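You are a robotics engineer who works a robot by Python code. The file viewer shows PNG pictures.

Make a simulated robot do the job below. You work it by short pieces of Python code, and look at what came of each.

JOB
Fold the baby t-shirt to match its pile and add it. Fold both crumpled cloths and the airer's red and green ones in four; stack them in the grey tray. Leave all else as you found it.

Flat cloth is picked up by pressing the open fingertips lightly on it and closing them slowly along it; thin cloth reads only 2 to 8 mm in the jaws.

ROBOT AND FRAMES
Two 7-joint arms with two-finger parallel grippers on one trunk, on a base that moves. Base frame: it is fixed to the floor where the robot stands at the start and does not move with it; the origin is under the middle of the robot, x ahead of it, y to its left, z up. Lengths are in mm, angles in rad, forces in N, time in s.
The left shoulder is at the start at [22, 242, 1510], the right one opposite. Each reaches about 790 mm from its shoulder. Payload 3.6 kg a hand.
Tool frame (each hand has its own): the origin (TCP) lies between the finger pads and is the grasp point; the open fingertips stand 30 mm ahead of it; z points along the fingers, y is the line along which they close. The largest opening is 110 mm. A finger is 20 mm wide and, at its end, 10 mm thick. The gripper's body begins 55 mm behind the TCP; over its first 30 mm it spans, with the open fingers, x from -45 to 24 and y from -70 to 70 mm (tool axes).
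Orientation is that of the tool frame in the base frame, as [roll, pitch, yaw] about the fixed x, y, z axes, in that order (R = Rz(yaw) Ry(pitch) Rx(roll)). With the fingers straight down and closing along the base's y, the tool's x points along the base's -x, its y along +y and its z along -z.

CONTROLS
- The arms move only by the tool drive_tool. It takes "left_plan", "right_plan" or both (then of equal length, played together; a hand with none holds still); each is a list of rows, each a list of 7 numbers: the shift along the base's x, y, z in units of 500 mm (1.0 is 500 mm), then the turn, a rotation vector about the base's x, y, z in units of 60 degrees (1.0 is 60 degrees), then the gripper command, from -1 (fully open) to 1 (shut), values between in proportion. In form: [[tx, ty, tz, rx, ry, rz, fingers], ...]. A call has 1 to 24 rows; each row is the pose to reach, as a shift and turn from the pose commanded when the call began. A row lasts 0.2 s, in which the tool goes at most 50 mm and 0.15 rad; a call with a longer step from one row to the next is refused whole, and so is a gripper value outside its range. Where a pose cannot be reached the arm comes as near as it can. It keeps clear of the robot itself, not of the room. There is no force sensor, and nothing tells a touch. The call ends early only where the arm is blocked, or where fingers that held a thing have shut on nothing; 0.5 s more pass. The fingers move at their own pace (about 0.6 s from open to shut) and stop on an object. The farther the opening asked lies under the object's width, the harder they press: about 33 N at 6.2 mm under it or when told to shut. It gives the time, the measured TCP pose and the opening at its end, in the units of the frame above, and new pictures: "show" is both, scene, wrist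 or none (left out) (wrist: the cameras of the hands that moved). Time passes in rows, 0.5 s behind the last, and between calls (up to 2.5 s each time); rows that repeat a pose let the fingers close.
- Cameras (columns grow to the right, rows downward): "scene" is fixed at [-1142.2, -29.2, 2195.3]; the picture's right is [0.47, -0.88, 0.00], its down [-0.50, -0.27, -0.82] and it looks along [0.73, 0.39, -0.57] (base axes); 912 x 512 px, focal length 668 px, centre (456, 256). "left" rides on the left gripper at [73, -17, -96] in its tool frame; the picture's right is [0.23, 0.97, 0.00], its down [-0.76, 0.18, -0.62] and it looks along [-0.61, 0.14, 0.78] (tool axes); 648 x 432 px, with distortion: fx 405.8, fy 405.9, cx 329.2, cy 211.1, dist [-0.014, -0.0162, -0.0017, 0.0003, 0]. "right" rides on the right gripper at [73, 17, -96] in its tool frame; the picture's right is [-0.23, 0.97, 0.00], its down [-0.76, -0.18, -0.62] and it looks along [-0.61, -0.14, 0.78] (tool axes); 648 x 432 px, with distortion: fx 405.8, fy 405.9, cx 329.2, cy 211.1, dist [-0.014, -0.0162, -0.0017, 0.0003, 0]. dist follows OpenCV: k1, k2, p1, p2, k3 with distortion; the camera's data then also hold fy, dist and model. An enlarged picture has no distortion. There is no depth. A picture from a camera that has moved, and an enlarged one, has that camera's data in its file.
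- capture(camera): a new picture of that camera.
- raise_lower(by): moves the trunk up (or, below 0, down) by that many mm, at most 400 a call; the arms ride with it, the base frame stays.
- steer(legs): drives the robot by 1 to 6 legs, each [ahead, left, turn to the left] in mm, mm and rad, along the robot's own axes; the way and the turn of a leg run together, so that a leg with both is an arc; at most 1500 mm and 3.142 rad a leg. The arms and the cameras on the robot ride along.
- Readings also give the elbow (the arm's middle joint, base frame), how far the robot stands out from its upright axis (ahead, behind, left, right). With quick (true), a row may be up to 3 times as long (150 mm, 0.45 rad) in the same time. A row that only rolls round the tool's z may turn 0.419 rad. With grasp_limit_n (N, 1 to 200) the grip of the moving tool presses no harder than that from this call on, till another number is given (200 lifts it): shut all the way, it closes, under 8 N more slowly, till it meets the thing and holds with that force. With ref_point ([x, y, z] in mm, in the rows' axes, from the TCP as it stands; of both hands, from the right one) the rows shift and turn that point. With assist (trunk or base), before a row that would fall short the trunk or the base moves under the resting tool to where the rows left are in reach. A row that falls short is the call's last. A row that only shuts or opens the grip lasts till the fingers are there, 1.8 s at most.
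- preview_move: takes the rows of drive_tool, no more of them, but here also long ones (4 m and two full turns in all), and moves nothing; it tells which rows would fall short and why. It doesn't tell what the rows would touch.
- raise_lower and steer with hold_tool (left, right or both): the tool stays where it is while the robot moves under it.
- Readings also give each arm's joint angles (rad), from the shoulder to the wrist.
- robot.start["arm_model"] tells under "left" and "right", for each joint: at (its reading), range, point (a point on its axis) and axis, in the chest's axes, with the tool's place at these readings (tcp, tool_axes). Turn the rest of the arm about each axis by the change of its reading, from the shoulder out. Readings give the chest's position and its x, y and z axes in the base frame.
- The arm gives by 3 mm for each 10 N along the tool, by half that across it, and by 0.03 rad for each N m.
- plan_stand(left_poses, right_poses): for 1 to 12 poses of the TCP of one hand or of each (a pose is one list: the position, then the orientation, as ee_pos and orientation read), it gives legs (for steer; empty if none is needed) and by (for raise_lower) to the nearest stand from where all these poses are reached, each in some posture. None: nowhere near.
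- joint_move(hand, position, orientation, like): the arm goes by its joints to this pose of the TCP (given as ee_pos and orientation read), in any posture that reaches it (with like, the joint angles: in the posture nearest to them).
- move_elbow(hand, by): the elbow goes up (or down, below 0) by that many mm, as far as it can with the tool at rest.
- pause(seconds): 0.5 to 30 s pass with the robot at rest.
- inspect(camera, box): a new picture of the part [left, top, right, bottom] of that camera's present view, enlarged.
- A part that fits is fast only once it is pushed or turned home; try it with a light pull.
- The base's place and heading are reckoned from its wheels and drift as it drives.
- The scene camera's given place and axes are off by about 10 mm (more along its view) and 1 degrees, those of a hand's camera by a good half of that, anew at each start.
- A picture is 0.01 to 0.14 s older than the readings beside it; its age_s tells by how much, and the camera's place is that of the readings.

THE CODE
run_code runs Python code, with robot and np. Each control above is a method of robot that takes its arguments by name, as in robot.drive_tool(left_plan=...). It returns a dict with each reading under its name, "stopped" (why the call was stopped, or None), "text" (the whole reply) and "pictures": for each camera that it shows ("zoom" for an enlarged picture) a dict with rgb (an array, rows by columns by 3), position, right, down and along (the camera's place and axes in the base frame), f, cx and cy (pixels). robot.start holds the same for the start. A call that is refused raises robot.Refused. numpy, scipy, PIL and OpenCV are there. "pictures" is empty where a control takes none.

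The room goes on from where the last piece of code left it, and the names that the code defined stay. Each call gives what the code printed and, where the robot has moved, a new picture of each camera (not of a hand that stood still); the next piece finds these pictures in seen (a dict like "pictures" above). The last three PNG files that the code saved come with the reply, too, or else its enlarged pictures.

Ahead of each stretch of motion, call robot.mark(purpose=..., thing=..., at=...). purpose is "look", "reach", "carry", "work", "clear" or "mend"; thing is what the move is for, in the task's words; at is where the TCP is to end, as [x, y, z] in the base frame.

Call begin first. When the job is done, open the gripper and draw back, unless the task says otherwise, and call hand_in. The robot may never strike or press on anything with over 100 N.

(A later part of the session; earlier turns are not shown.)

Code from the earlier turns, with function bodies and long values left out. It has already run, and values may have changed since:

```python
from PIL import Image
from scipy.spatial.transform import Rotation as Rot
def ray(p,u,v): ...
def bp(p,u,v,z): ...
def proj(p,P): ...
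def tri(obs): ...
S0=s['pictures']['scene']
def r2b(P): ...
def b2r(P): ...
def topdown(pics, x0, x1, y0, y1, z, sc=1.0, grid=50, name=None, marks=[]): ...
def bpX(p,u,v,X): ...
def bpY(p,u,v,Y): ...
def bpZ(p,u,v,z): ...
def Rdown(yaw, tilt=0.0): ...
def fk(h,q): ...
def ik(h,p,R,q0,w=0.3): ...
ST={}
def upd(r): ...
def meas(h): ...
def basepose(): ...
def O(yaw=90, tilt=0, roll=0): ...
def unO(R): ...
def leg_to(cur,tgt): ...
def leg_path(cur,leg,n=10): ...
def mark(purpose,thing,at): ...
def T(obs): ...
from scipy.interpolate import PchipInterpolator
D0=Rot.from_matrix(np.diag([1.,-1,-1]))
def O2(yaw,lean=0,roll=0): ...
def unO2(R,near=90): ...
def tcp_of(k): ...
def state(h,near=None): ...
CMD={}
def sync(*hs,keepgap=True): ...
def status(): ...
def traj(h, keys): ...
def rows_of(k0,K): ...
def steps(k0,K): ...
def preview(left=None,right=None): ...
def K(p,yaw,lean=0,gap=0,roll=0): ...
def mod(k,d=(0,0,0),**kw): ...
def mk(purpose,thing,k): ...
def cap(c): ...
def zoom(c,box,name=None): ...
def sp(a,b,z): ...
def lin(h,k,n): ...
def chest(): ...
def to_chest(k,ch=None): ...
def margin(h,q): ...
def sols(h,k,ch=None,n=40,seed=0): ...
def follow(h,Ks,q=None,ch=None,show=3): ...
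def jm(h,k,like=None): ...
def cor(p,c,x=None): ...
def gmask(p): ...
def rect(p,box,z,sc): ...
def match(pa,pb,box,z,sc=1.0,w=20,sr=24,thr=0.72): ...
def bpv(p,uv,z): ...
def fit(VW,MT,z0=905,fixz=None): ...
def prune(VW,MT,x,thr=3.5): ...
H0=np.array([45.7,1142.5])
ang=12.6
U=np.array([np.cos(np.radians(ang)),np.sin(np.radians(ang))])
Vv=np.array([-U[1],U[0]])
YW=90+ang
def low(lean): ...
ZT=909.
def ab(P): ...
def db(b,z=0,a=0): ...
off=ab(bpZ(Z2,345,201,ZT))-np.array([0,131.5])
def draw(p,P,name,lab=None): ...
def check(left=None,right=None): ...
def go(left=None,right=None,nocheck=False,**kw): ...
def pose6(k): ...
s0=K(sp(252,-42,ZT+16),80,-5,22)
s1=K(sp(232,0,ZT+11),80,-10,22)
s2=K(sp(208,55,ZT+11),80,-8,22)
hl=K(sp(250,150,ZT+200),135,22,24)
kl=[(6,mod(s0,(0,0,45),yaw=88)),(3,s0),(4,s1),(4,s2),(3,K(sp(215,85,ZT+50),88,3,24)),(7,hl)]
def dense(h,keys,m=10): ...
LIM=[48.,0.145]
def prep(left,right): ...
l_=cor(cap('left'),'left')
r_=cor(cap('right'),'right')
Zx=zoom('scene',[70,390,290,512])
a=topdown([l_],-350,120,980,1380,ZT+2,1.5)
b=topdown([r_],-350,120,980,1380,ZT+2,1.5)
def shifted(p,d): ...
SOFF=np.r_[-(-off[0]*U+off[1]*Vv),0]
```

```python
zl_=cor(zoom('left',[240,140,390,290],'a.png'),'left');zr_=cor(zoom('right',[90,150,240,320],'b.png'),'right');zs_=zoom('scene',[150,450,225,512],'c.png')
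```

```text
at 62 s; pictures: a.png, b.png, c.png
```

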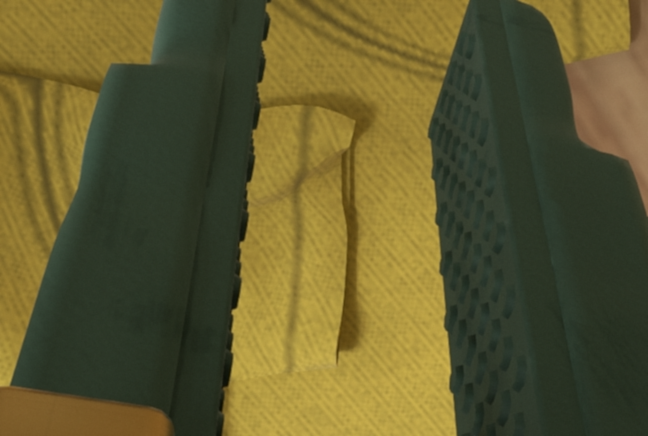

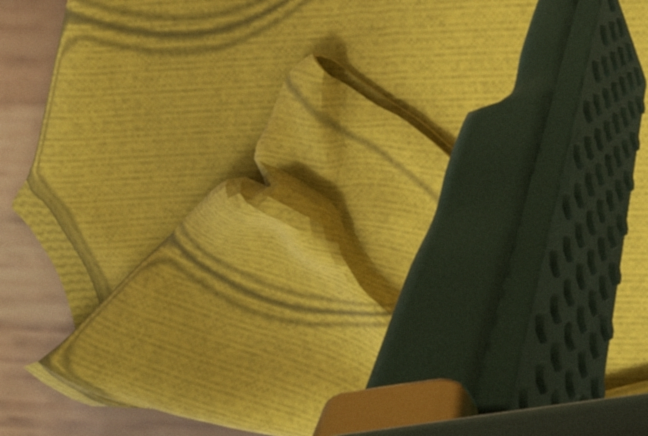

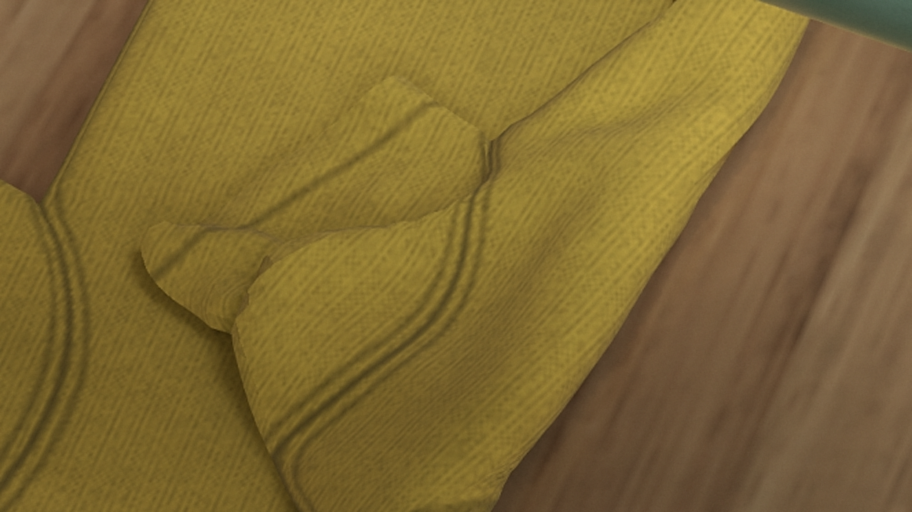

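```python
print(T([(zl_,354,120),(zr_,314,55)]),T([(zl_,308,106),(zr_,287,80)]),T([(zl_,355,150),(zr_,345,82)]))
Pt=bpZ(zl_,330,130,ZT+10);print(Pt)
g=K([Pt[0],Pt[1],ZT+5.5+low(15)],68,15,32)
mk('mend','baby t-shirt',g)
go([(8,mod(g,(0,0,30),yaw=72)),(4,g)])
```

```text
(array([-179.9, 1214.3,  912.2]), [1.8, 1.8]) (array([-190.8, 1205.3,  910.8]), [2.0, 2.0]) (array([-171.1, 1207.2,  909.2]), [3.8, 3.8])
[-183.2 1209.1  919. ]
t 65.8 stopped None base [-61.8 552.8  90.1] chest [ -65.6  613.5 1164.6]
  left tip [-183.1 1209.1  917.5   67.9   15.    -0.1   31.2] err [ 0.2  0.   0.4 -0.1  0.  -0.1] elbow [-376.6  934.7 1204.1] q [1.92, 0.3, -2.04, 1.16, -1.68, 1.22, 0.08]
  right tip [ -18.4 1246.4 1098.2  102.5   28.     0.1   28.3] err [ 0.   0.4 -0.8 -0.1 -0.   0.1] elbow [ 196.2  931.8 1251.9] q [2.04, 0.16, -1.68, 0.99, -2.02, 1.53, 0.19]
at 66 s; pictures: scene, left
```

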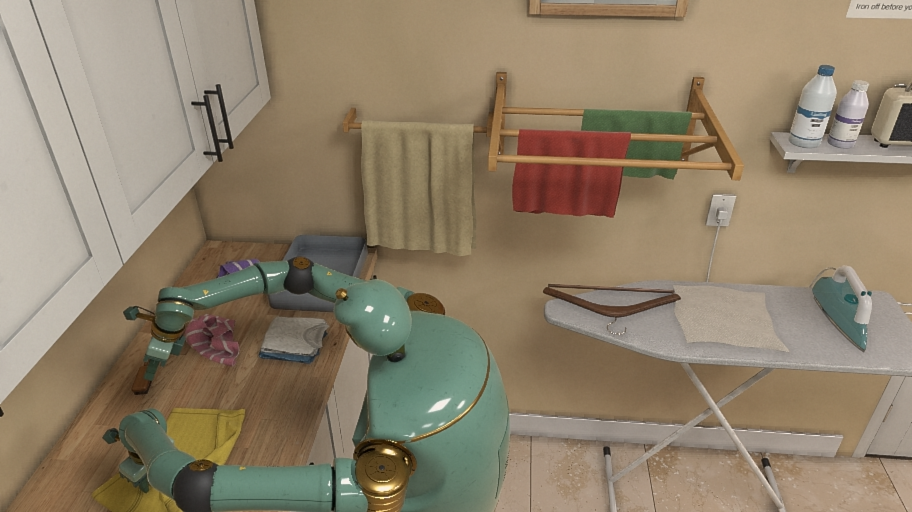

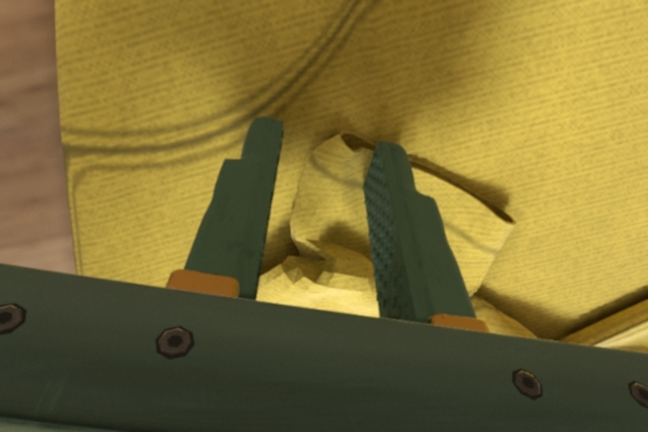

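```python
g=mod(CMD['left'],(0,-2,-1.5))
mk('mend','baby t-shirt',mod(g,(0,-25,40)))
go([(1,g),(4,mod(g,(0,-1.5,0),gap=0)),(2,mod(g,(0,-2,.5),gap=0)),(4,mod(g,(-6,-30,45),gap=0,lean=25,yaw=72))])
zoom('scene',[70,390,290,512],'a.png')
```

```text
t 69.1 stopped None base [-61.8 552.8  90.1] chest [ -65.5  613.7 1163.7]
  left tip [-189.  1176.6  960.3   71.9   25.1   -0.1    2.9] err [ 0.2 -0.6 -0.3 -0.1  0.1 -0.1] elbow [-429.3  908.2 1246.1] q [2.09, 0.48, -2.09, 1.58, -1.86, 1.06, 0.53]
  right tip [ -18.3 1246.3 1098.2  102.4   28.     0.1   28.3] err [ 0.1  0.3 -0.8 -0.2  0.   0.1] elbow [ 196.4  932.6 1251.9] q [2.05, 0.16, -1.68, 0.99, -2.02, 1.53, 0.19]
at 69 s; pictures: scene, left, a.png
```

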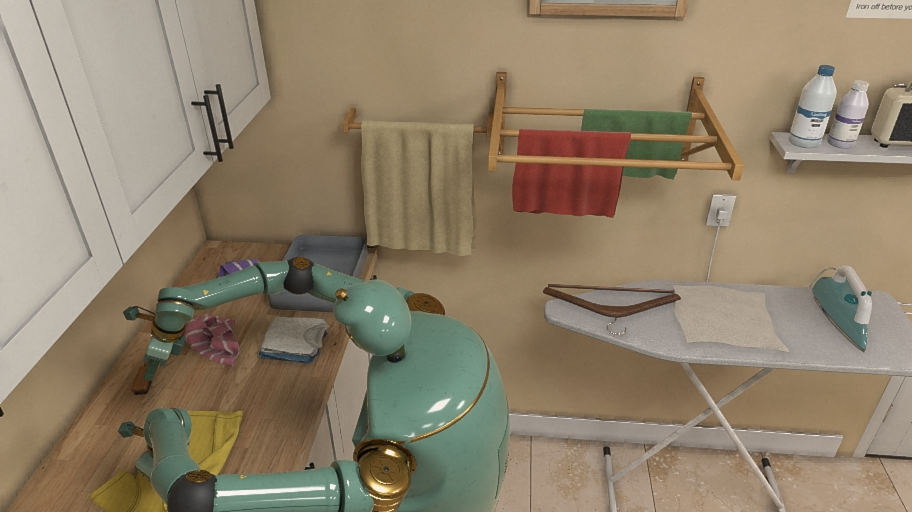

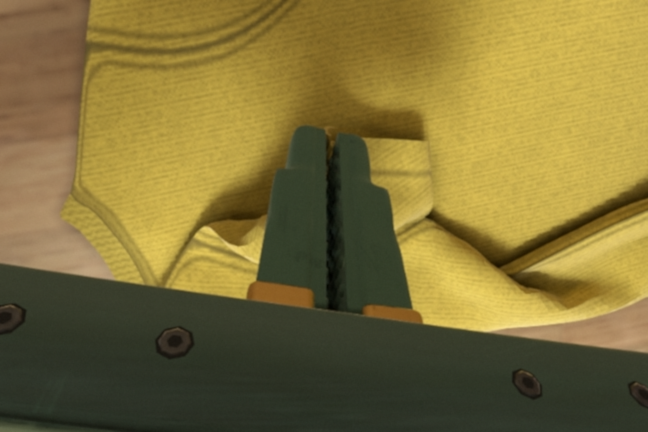

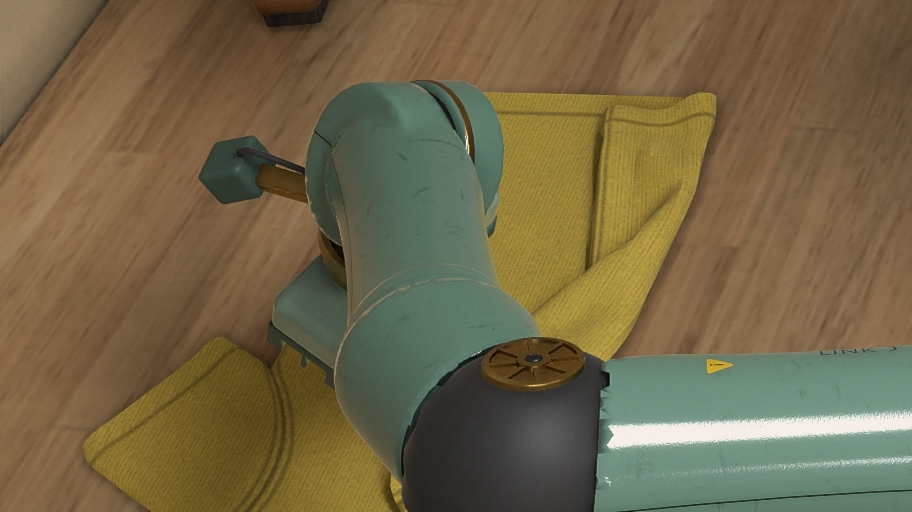

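```python
g=CMD['left'].copy()
k1=K([-198,1080,ZT+118],80,32);k2=K([-198,985,ZT+135],85,30)
mk('mend','baby t-shirt',k2)
go([(4,k1),(6,k2)])
zoom('scene',[70,390,290,512],'a.png')
topdown([cor(cap('right'),'right')],-350,120,980,1380,ZT+2,1.5,name='top.png');
```

```text
t 71.7 stopped None base [-61.8 552.8  90.1] chest [ -65.6  613.2 1164.9]
  left tip [-198.8  984.4 1043.9   84.7   30.1    0.1    2.9] err [-0.8 -0.6 -0.1 -0.3  0.1  0.1] elbow [-480.2  834.3 1326. ] q [2.47, 0.67, -2.02, 2.4, -2.11, 1.41, 1.24]
  right tip [ -18.6 1246.2 1098.2  102.5   28.     0.1   28.3] err [-0.2  0.1 -0.8 -0.1  0.   0.1] elbow [ 196.5  931.6 1251.7] q [2.04, 0.16, -1.68, 0.99, -2.02, 1.53, 0.19]
at 72 s; pictures: scene, left, a.png, top.png
```

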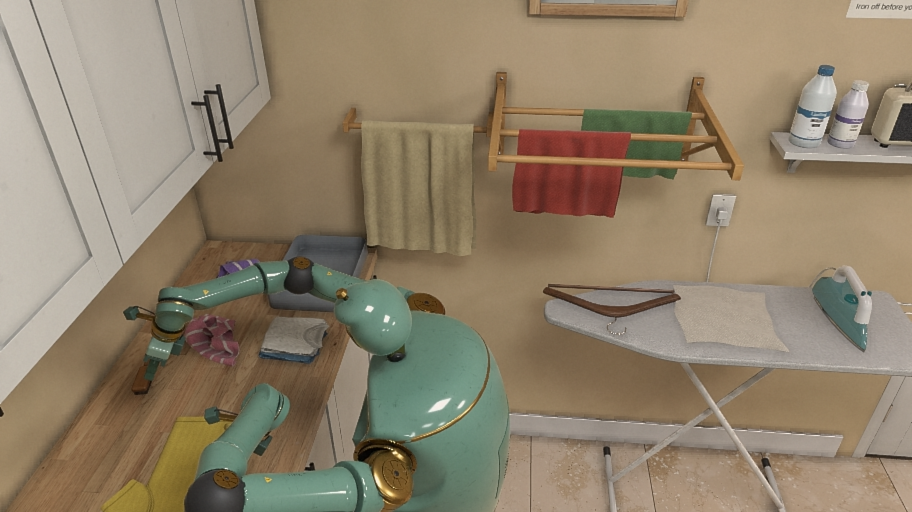

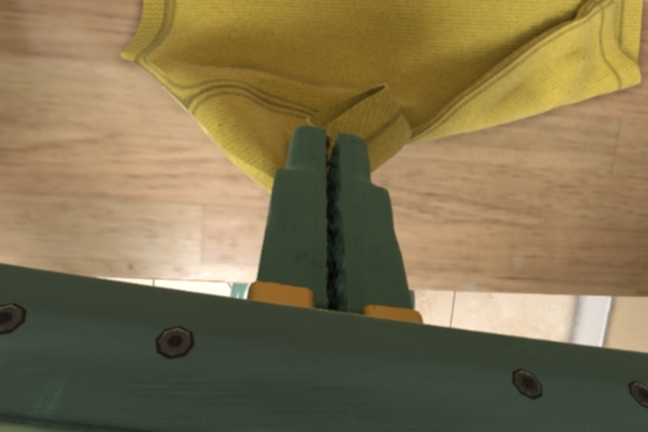

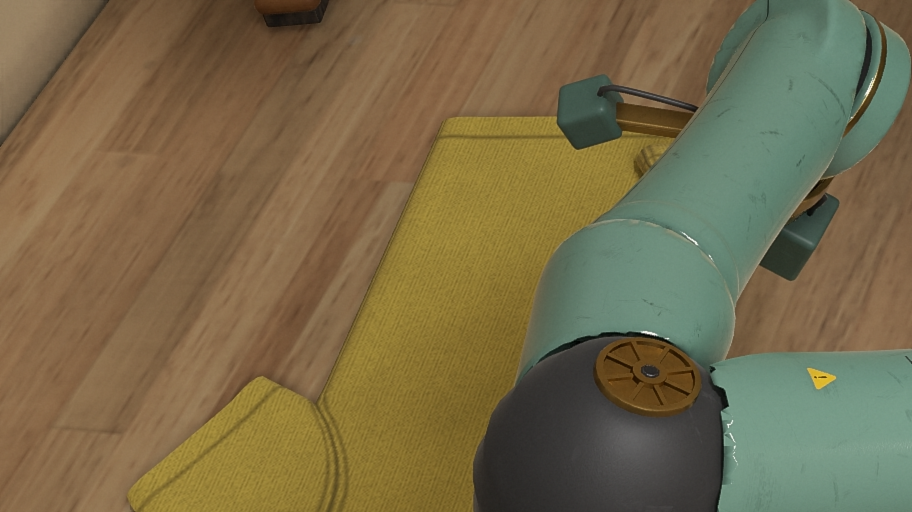

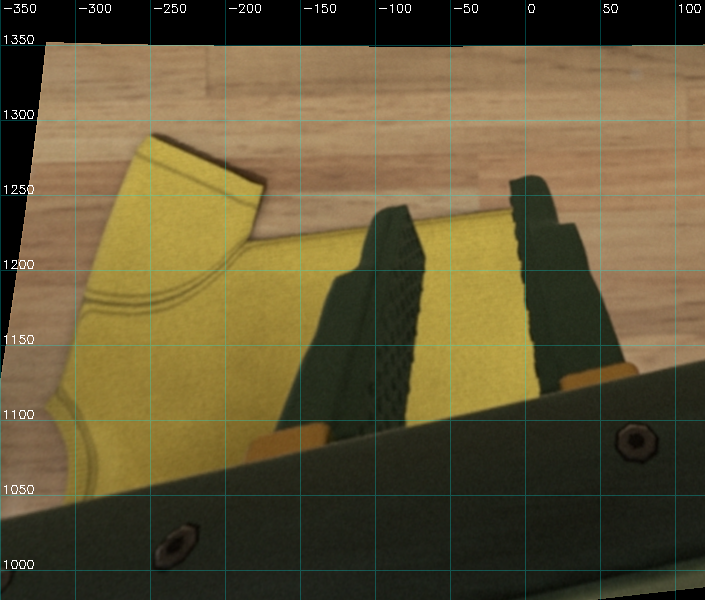

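```python
l_=cor(cap('left'),'left');r_=cor(cap('right'),'right')
def setshirt(h0,a_):
    global H0,ang,U,Vv,YW
    H0=np.array(h0,float);ang=a_;U=np.array([np.cos(np.radians(ang)),np.sin(np.radians(ang))]);Vv=np.array([-U[1],U[0]]);YW=90+ang
setshirt((34,1113),7.3)
print('neck near',ab(bpZ(l_,122,56,ZT+2)),'neck far',ab([-320,1110]),'cuff',ab([-250,1290]),'armpit',ab([-187,1219]),'hem fold',ab(bpZ(l_,641,80,ZT+4)),'me',ab(CMD['left']))
kl=[(3,K(sp(250,-65,ZT+116),82,30)),(4,K(sp(253,-8,ZT+80),77,22)),(3,K(sp(255,34,ZT+38),73,16)),(3,K(sp(256,50,ZT+13),72,14))]
mk('mend','baby t-shirt',kl[-1][1])
go(kl)
zoom('scene',[70,390,290,512],'a.png')
topdown([cor(cap('left'),'left')],-350,120,950,1350,ZT+5,1.5,name='top.png');
```

```text
neck near [360.  -34.2] neck far [351.5  42. ] cuff [259.2 211.7] armpit [205.7 133.2] hem fold [  0.8 -53.4] me [246.4 -97.5]
t 75.0 stopped None base [-61.8 552.8  90.1] chest [ -65.7  613.7 1164.7]
  left tip [-226.5 1129.8  921.9   71.9   14.2    0.1    2.9] err [-0.2 -0.2 -0.1 -0.1  0.2  0.1] elbow [-446.2  901.4 1241. ] q [2.09, 0.54, -2.15, 1.65, -1.77, 1.15, 0.42]
  right tip [ -18.5 1246.3 1098.2  102.5   28.     0.1   28.3] err [-0.1  0.3 -0.8 -0.1  0.   0.1] elbow [ 196.5  931.6 1251.7] q [2.04, 0.16, -1.68, 0.99, -2.02, 1.53, 0.19]
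at 76 s; pictures: scene, left, a.png, top.png
```

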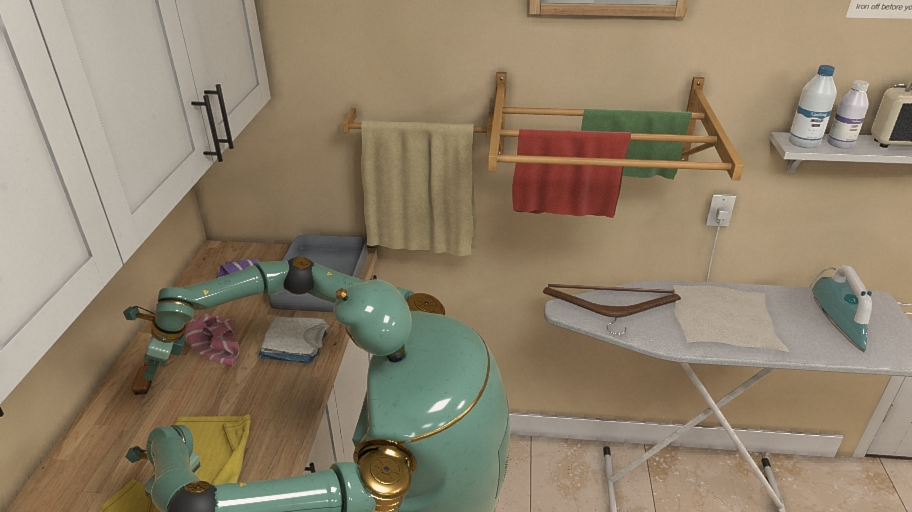

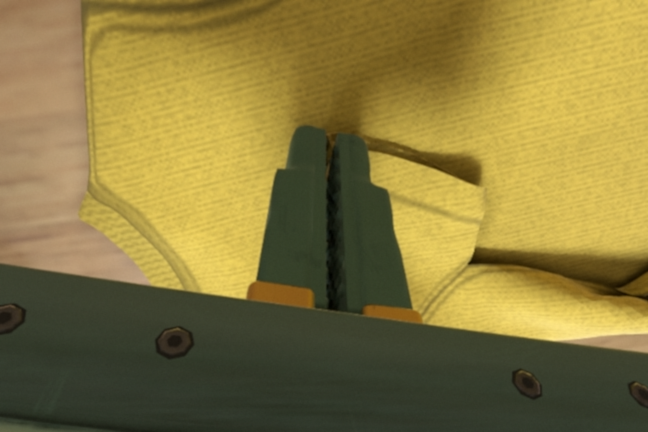

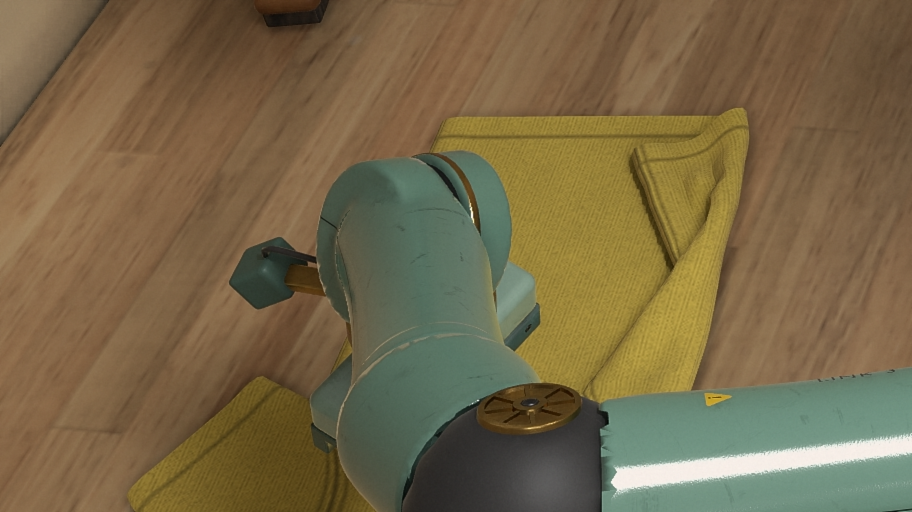

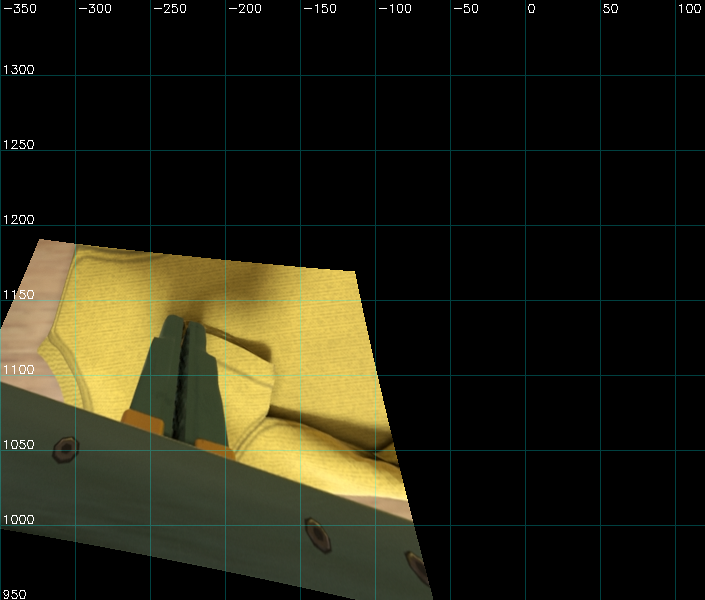

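```python
g=CMD['left'].copy()
hl=K(sp(252,140,ZT+225),130,22,26);hr=K(sp(14,100,ZT+225),65,22,24)
mk('reach','baby t-shirt',mod(hl,(0,0,-150)))
go([(2,mod(g,(0,0,.5),gap=22)),(3,mod(g,(0,4,35),gap=26)),(8,hl)],[(4,CMD['right'].copy()),(9,hr)],quiet=True)
r=upd(robot.raise_lower(by=-140));sync();status();print(ST['chest axes'])
l_=cor(cap('left'),'left');r_=cor(cap('right'),'right')
```

```text
t 82.6 stopped None base [-61.8 552.8  90.1] chest [ -65.5  670.7 1024.2]
  left tip [-233.7 1219.5  995.   129.8   22.3   -0.1   25.5] err [0. 0. 0. 0. 0. 0.] elbow [-372.6  938.4 1196.1] q [2.57, 0.29, -2.08, 1.28, -1.84, 1.81, 0.96]
  right tip [   8.  1209.7  995.4   65.2   22.2   -0.    25.5] err [0. 0. 0. 0. 0. 0.] elbow [ 202.5  959.6 1175. ] q [2.46, 0.18, -1.84, 1.25, -2.0, 1.88, 0.84]
[[-0.3724, 0.8679, -0.3288], [-0.919, -0.3943, -0.0001], [-0.1297, 0.3021, 0.9444]]
at 83 s; pictures: scene, right, left
```

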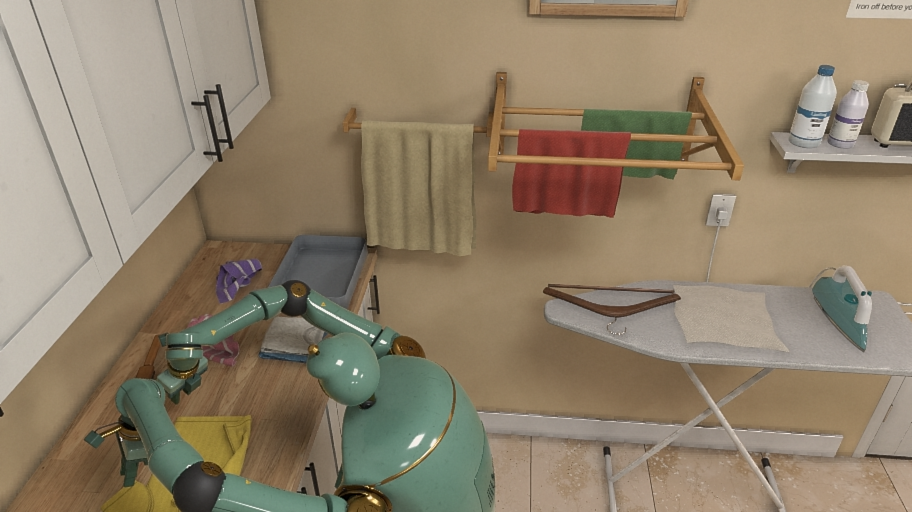

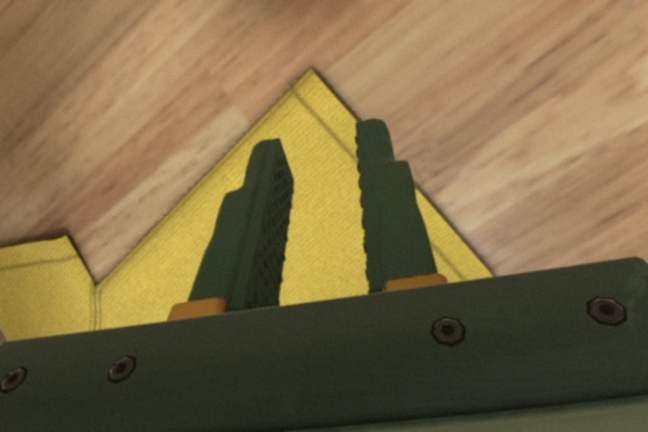

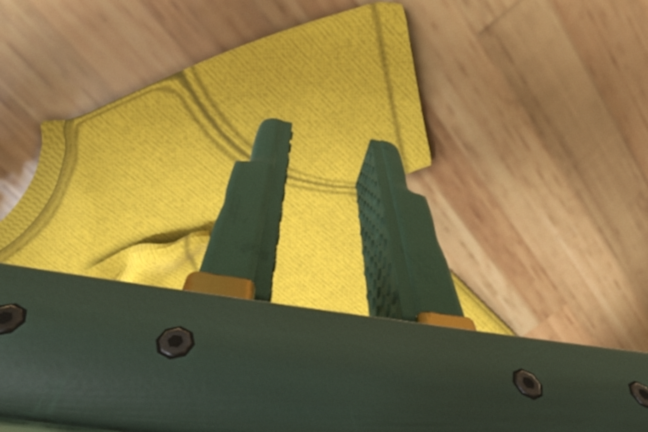

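```python
Ph=bpZ(r_,312,67,ZT+1);Pc=bpZ(l_,402,3,ZT+2);Pb=bpZ(l_,433,164,ZT+2)
print(Ph,ab(Ph),Pc,ab(Pc),ab(Pb),ab(bpZ(l_,40,122,ZT+1)),ab(bpZ(r_,97,287,ZT+1)))
ah,bh=ab(Ph);ac,bc=ab(Pc)
gl=K(sp(ac-8,bc-18,ZT-2),YW+90,0,24);gr=K(sp(ah+11,bh-14,ZT-2),YW-90,0,22)
print(gl,gr)
kl=[(8,mod(gl,(0,0,25))),(3,gl)];kr=[(8,mod(gr,(0,0,25))),(3,gr)]
print(check(kl,kr))
```

```text
[  16.4 1243.2  910. ] [  0.9 131.4] [-257.7 1294.8  911. ] [266.2 217.4] [191.6 172.4] [362.   44.4] [203.6 131.6]
[-247.5 1278.   907.   187.3    0.     0.    24. ] [   7.3 1227.9  907.     7.3    0.     0.    22. ]
left hand would fall short: row 7, 8, 9, 10 (row 7: the arm is stretched; short by 6.0 mm and 0.052 rad; another posture of the arm reaches the last pose; with assist the robot looks for a place from which the rows are in reach)
at 83 s; pictures: scene
```

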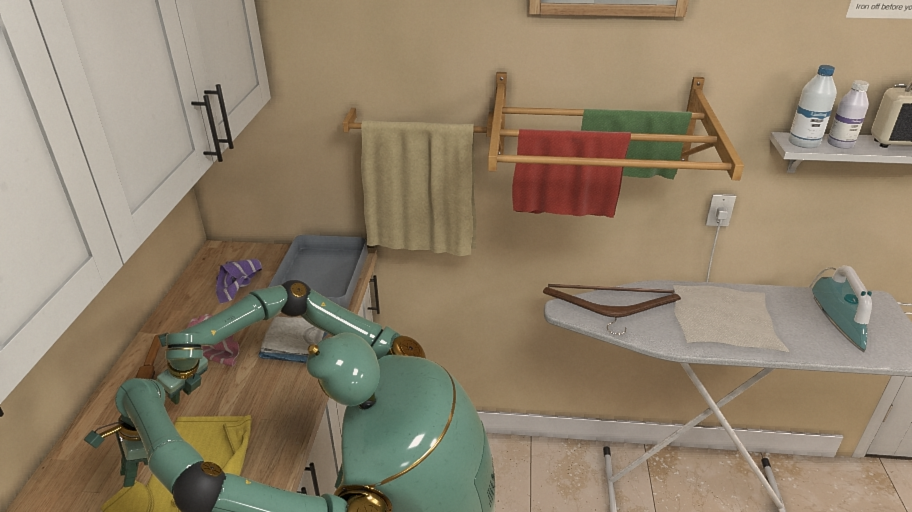

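```python
cd=(Pb-Pc)[:2];cd/=np.linalg.norm(cd);nn=np.array([-cd[1],cd[0]]);yl=np.degrees(np.arctan2(-cd[1],-cd[0]));print(cd,nn,yl)
gl=K(np.r_[Pc[:2]+5*cd-15*nn,ZT-2+low(20)],yl,20,24)
kl=[(7,mod(gl,(0,0,25))),(3,gl)];kr=[(7,mod(gr,(0,0,25))),(3,gr)]
mk('reach','baby t-shirt',gl)
go(kl,kr)
```

```text
[ 0.9 -0.4] [0.4 0.9] 156.2061588804921
t 85.5 stopped None base [-61.9 552.8  90.1] chest [ -65.7  669.  1024.6]
  left tip [-259.7 1278.6  915.8  156.4   19.9   -0.5   22.9] err [-0.5 -0.5  5.4  0.2 -0.1 -0.5] elbow [-312.5  984.8 1120.9] q [2.29, 0.09, -2.17, 0.74, -1.84, 1.87, 1.09]
  right tip [   7.5 1226.8  910.1    7.1   -0.    -0.1   22.1] err [ 0.3 -1.2  3.1 -0.2 -0.  -0.1] elbow [ 172.   992.1 1101.9] q [2.2, 0.08, -1.8, 0.81, -1.89, 2.0, 1.49]
at 86 s; pictures: scene, right, left
```

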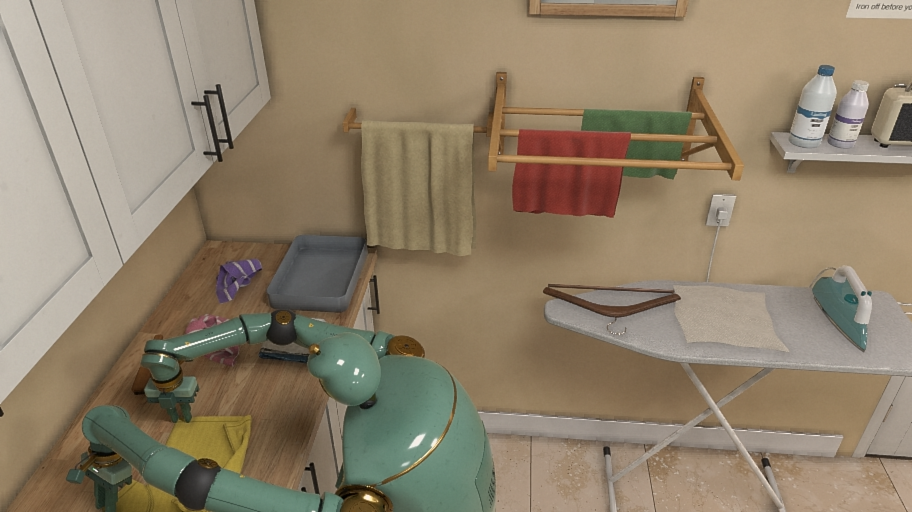

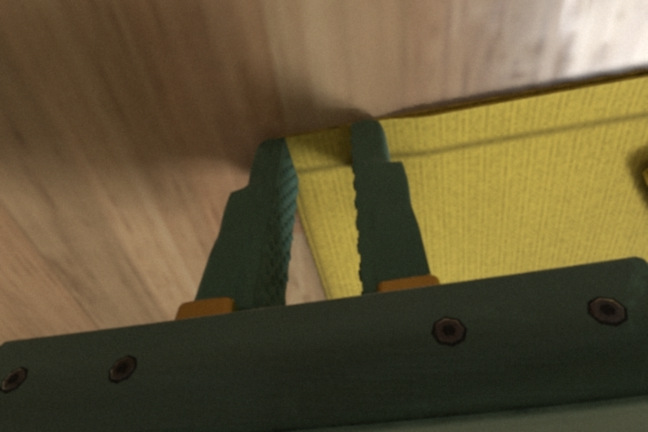

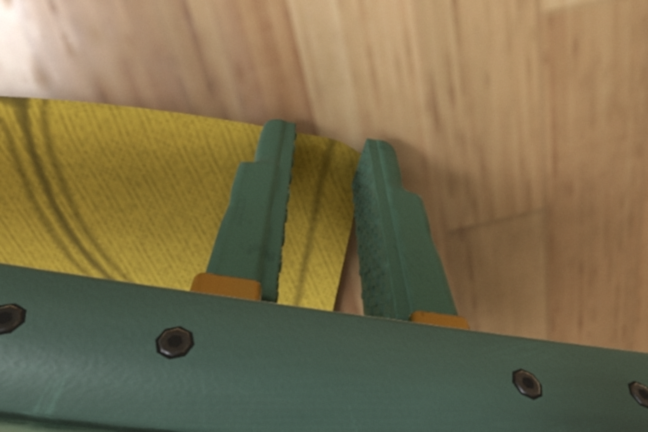

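```python
gl=mod(CMD['left'],(0,0,2));gr=CMD['right'].copy()
l1_=mod(gl,np.r_[-10*nn,0],gap=0);r1_=mod(gr,db(-9),gap=0)
mk('work','baby t-shirt',mod(l1_,(0,0,20)))
go([(1,gl),(6,l1_),(2,mod(l1_,np.r_[-.6*nn,.3])),(3,mod(l1_,db(-8,28),lean=15))],[(1,gr),(6,r1_),(2,mod(r1_,db(-.6,.3))),(3,mod(r1_,db(-4,16)))])
zoom('scene',[70,390,290,512],'a.png')
```

```text
t 88.7 stopped None base [-61.8 552.8  90.1] chest [ -65.7  671.5 1023.9]
  left tip [-262.9 1262.4  939.7  156.3   15.     0.3    1.8] err [-0.7  0.4 -0.7  0.1  0.   0.3] elbow [-331.4  976.4 1139.2] q [2.36, 0.15, -2.15, 0.8, -1.8, 1.93, 1.04]
  right tip [   8.8 1215.4  921.     7.2   -0.    -0.1    0. ] err [-0.2  0.3 -2.  -0.1 -0.  -0.1] elbow [ 187.1  988.9 1112. ] q [2.23, 0.13, -1.78, 0.91, -1.88, 2.01, 1.54]
at 89 s; pictures: scene, right, left, a.png
```

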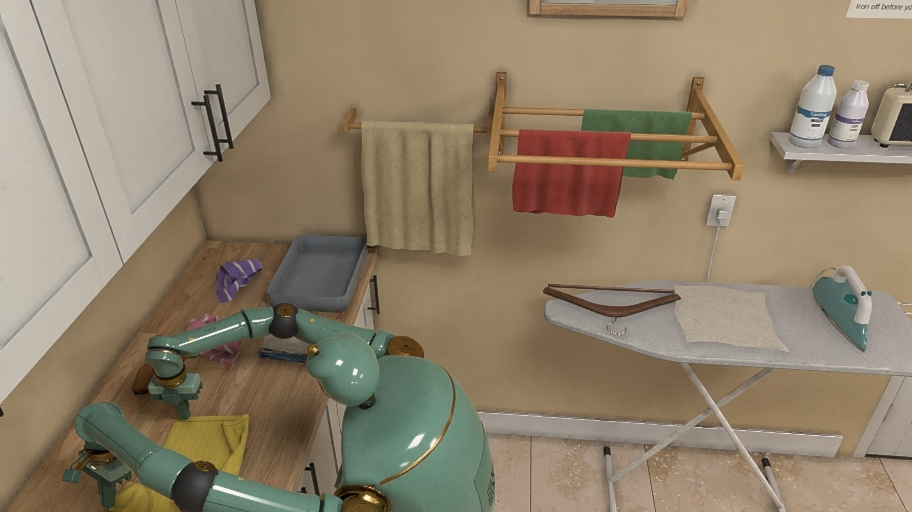

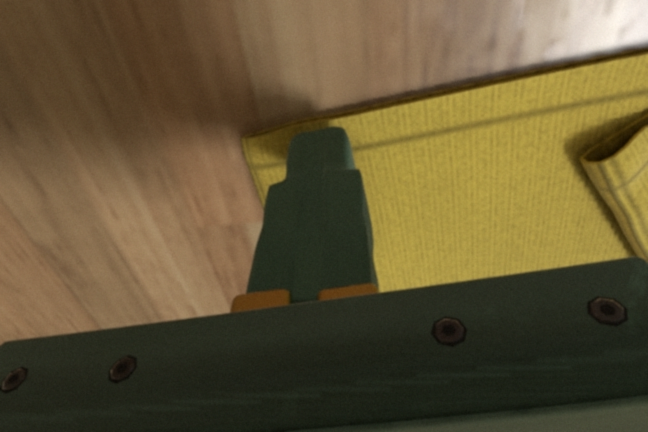

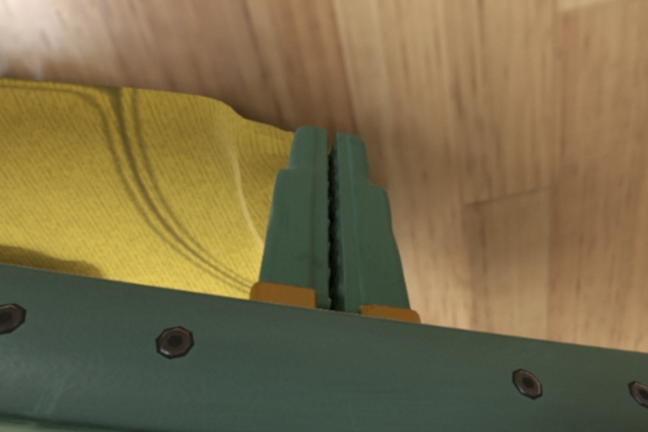

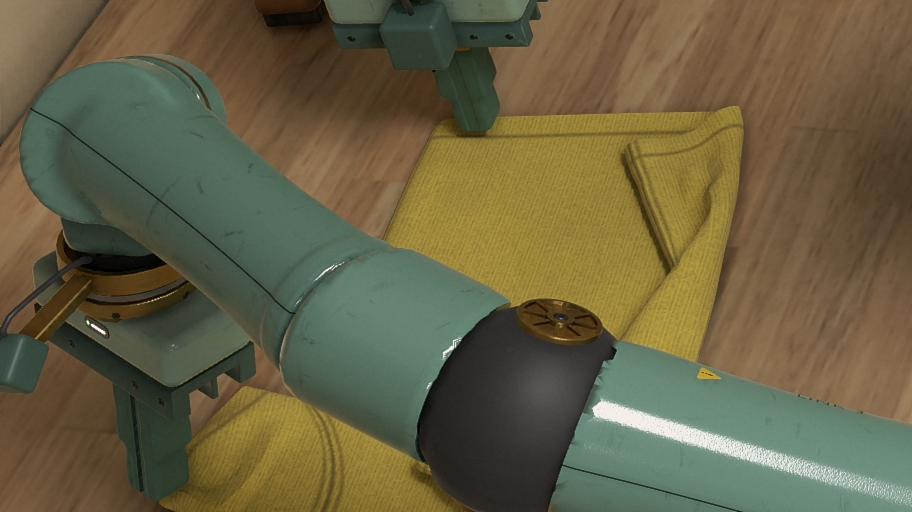

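```python
r_=cor(cap('right'),'right');Ph=bpZ(r_,243,138,ZT+1);ah,bh=ab(Ph);print(ah,bh)
gr=K(sp(ah+12,bh-21,ZT-3),YW-90,0,26)
mk('mend','baby t-shirt',gr)
go(right=[(2,mod(gr,(0,0,13))),(3,gr),(1,mod(gr,db(-.3))),(6,mod(gr,db(-2),gap=0)),(2,mod(gr,db(-2.6,.3),gap=0)),(3,mod(gr,db(-6,17),gap=0))])
zoom('scene',[70,390,290,512],'a.png')
```

```text
6.142407143759232 133.55038379949417
t 93.8 stopped None base [-61.8 552.8  90.1] chest [ -65.7  671.4 1023.9]
  left tip [-262.5 1262.2  939.6  156.3   15.1    0.2    1.8] err [-0.3  0.2 -0.8  0.1  0.1  0.2] elbow [-331.7  976.3 1139.9] q [2.36, 0.15, -2.15, 0.81, -1.8, 1.93, 1.04]
  right tip [   2.4 1216.8  920.8    7.4    0.1    0.1    2.3] err [-0.1  0.4 -2.2  0.1  0.1  0.1] elbow [ 180.3  988.3 1111.1] q [2.23, 0.11, -1.78, 0.89, -1.88, 2.01, 1.54]
at 94 s; pictures: scene, right, a.png
```

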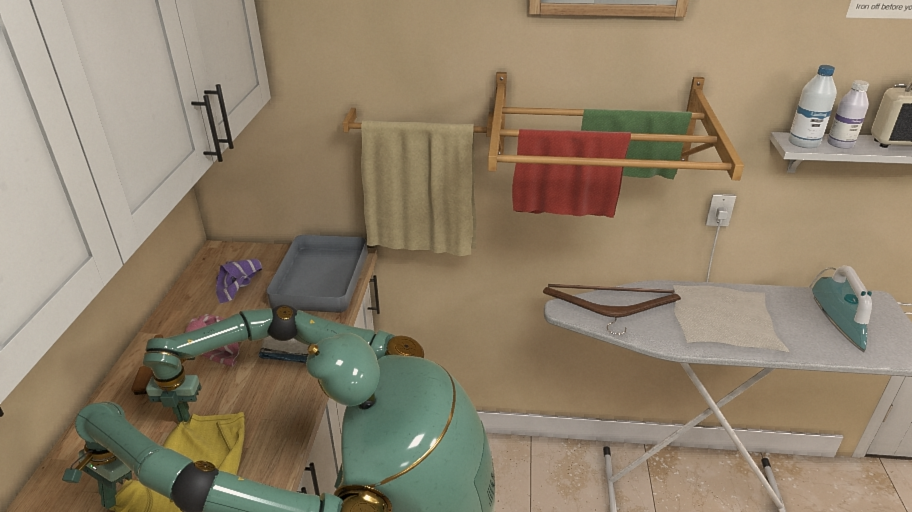

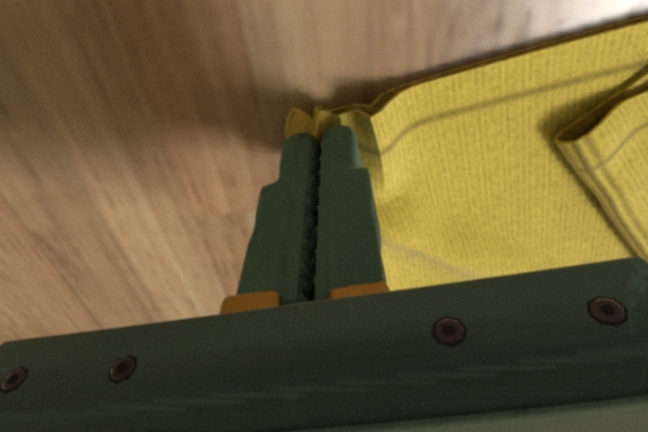

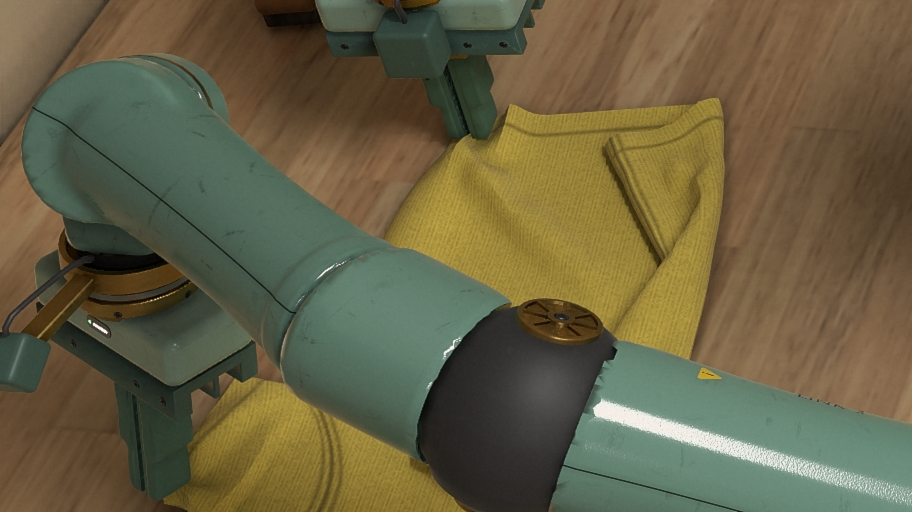

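```python
print(ab(CMD['left']),ab(CMD['right']))
Zx=shifted(zoom('scene',[70,390,290,512]),SOFF)
for u,v in((722,105),(720,200),(692,355)): print(ab(bpZ(Zx,u,v,ZT+4)))
kl=[(3,K(sp(272,152,ZT+72),168,10,0,-5)),(4,K(sp(270,80,ZT+102),187,4,0,-15)),(4,K(sp(268,10,ZT+74),206,0,0,-26)),(4,K(sp(267,-36,ZT+22),216,0,0,-35))]
kr=[(3,K(sp(18,101,ZT+22),YW-90,0,0,8)),(4,K(sp(18,86,ZT+29),YW-90,0,0,20)),(4,K(sp(18,68,ZT+25),YW-90,0,0,32)),(4,K(sp(18,56,ZT+15),YW-90,0,0,40))]
mk('work','baby t-shirt',kl[-1][1])
go(kl,kr)
zoom('scene',[70,390,290,512],'a.png')
```

```text
[274.9 185.4] [ 18.1 106.6]
[ -1.2 -37.9]
[ 72.6 -53.1]
[181.9 -62.1]
t 97.3 stopped None base [-61.8 552.8  90.1] chest [ -65.8  670.2 1025.5]
  left tip [-226.5 1043.9  930.2  215.8   -0.1  -34.7    1.8] err [-0.2  0.6 -0.8 -0.2 -0.1  0.3] elbow [-440.5  942.4 1143.9] q [2.37, 0.53, -1.69, 2.25, -2.47, 2.29, 3.0]
  right tip [   9.  1165.8  922.4    7.3   -0.2   39.8    2.3] err [-0.  -0.5 -1.6  0.  -0.2 -0.2] elbow [ 309.5  959.7 1104.9] q [2.23, 0.53, -1.7, 2.0, -2.47, 1.61, 2.51]
at 98 s; pictures: scene, right, left, a.png
```

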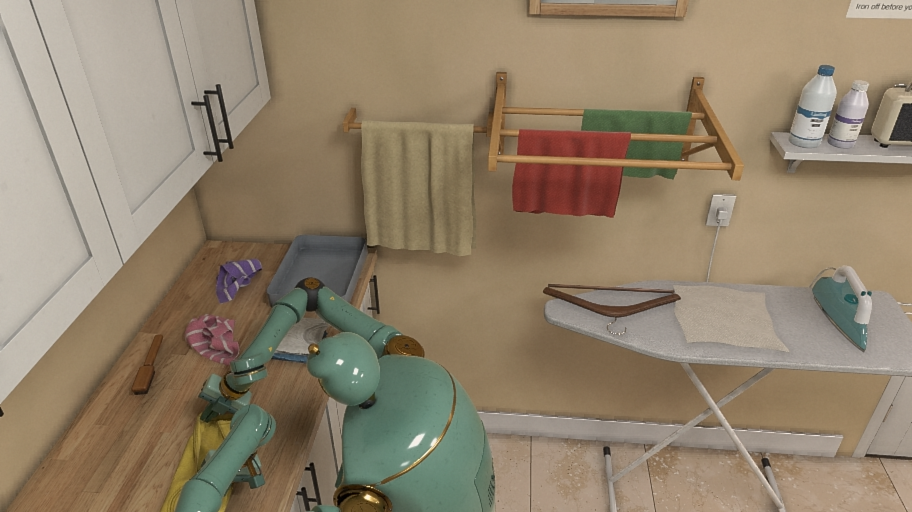

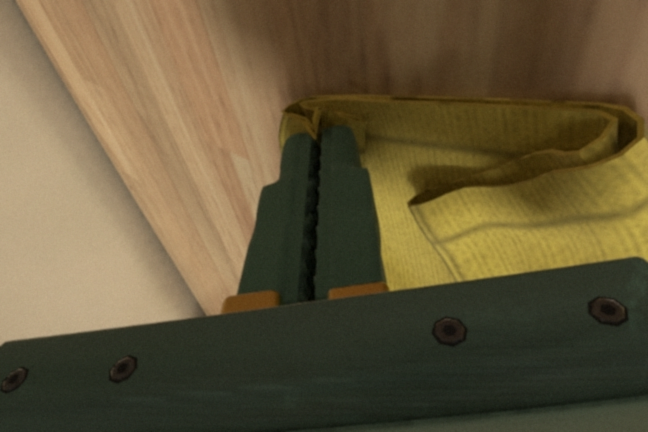

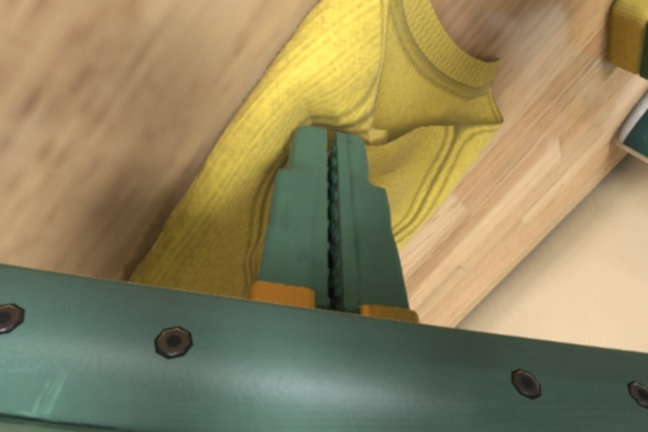

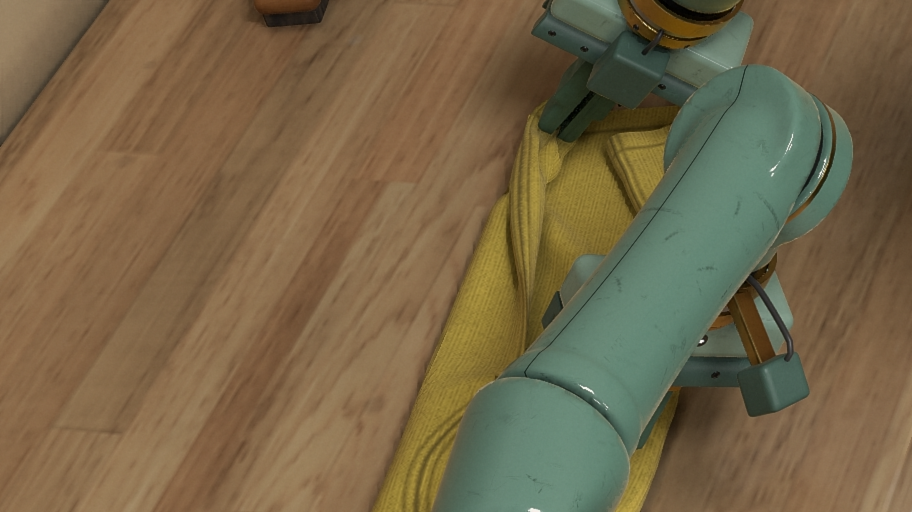

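```python
l0=CMD['left'].copy();r0=CMD['right'].copy()
def back(k,d): return mod(k,-d*O2(*k[3:6]).apply([0,0,1]))
hl=K([-270,1075,ZT+190],150,12,30,-8);hr=K([10,1100,ZT+190],50,12,30,10)
kl=[(2,mod(l0,db(-2,1),gap=18)),(3,mod(back(l0,35),db(-8),gap=22,yaw=210)),(9,hl)]
kr=[(2,mod(r0,db(-3,1),gap=16)),(3,mod(back(r0,28),db(-22),gap=20)),(9,hr)]
mk('clear','baby t-shirt',hl)
go(kl,kr)
def views(box,z=None,sc=1.5,name='top.png',cams=('left','right')):
    z=ZT+4 if z is None else z;P={c:cor(cap(c),c) for c in cams if c!='scene'}
    if 'scene' in cams:
        uv=proj(shifted(S0,SOFF),r2b([[x,y,z] for x in box[:2] for y in box[2:]]));lo=np.maximum(uv.min(0),0);hi=np.minimum(uv.max(0),[912,512])
        P['scene']=shifted(robot.inspect(camera='scene',box=[int(lo[0]),int(lo[1]),int(hi[0]),int(hi[1])])['pictures']['zoom'],SOFF)
    Image.fromarray(np.hstack([topdown([P[c]],*box,z,sc) for c in cams])).save(name);return P
P=views((-380,100,950,1250))
zoom('scene',[110,400,290,512],'a.png')
```

```text
t 102.0 stopped None base [-61.8 552.8  90.1] chest [ -66.   670.4 1025.3]
  left tip [-270.5 1075.3 1098.2  149.8   11.8   -7.9   29.6] err [-0.5  0.3 -0.8 -0.2 -0.2  0.1] elbow [-471.2  870.7 1214. ] q [2.74, 0.64, -1.74, 1.65, -1.97, 2.3, 1.17]
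  right tip [   9.7 1099.8 1097.7   49.8   11.9   10.1   29.9] err [-0.3 -0.2 -1.3 -0.2 -0.1  0.1] elbow [ 255.4  909.6 1227.1] q [2.67, 0.35, -1.68, 1.47, -1.82, 2.07, 1.1]
at 102 s; pictures: scene, right, left, top.png, a.png
```

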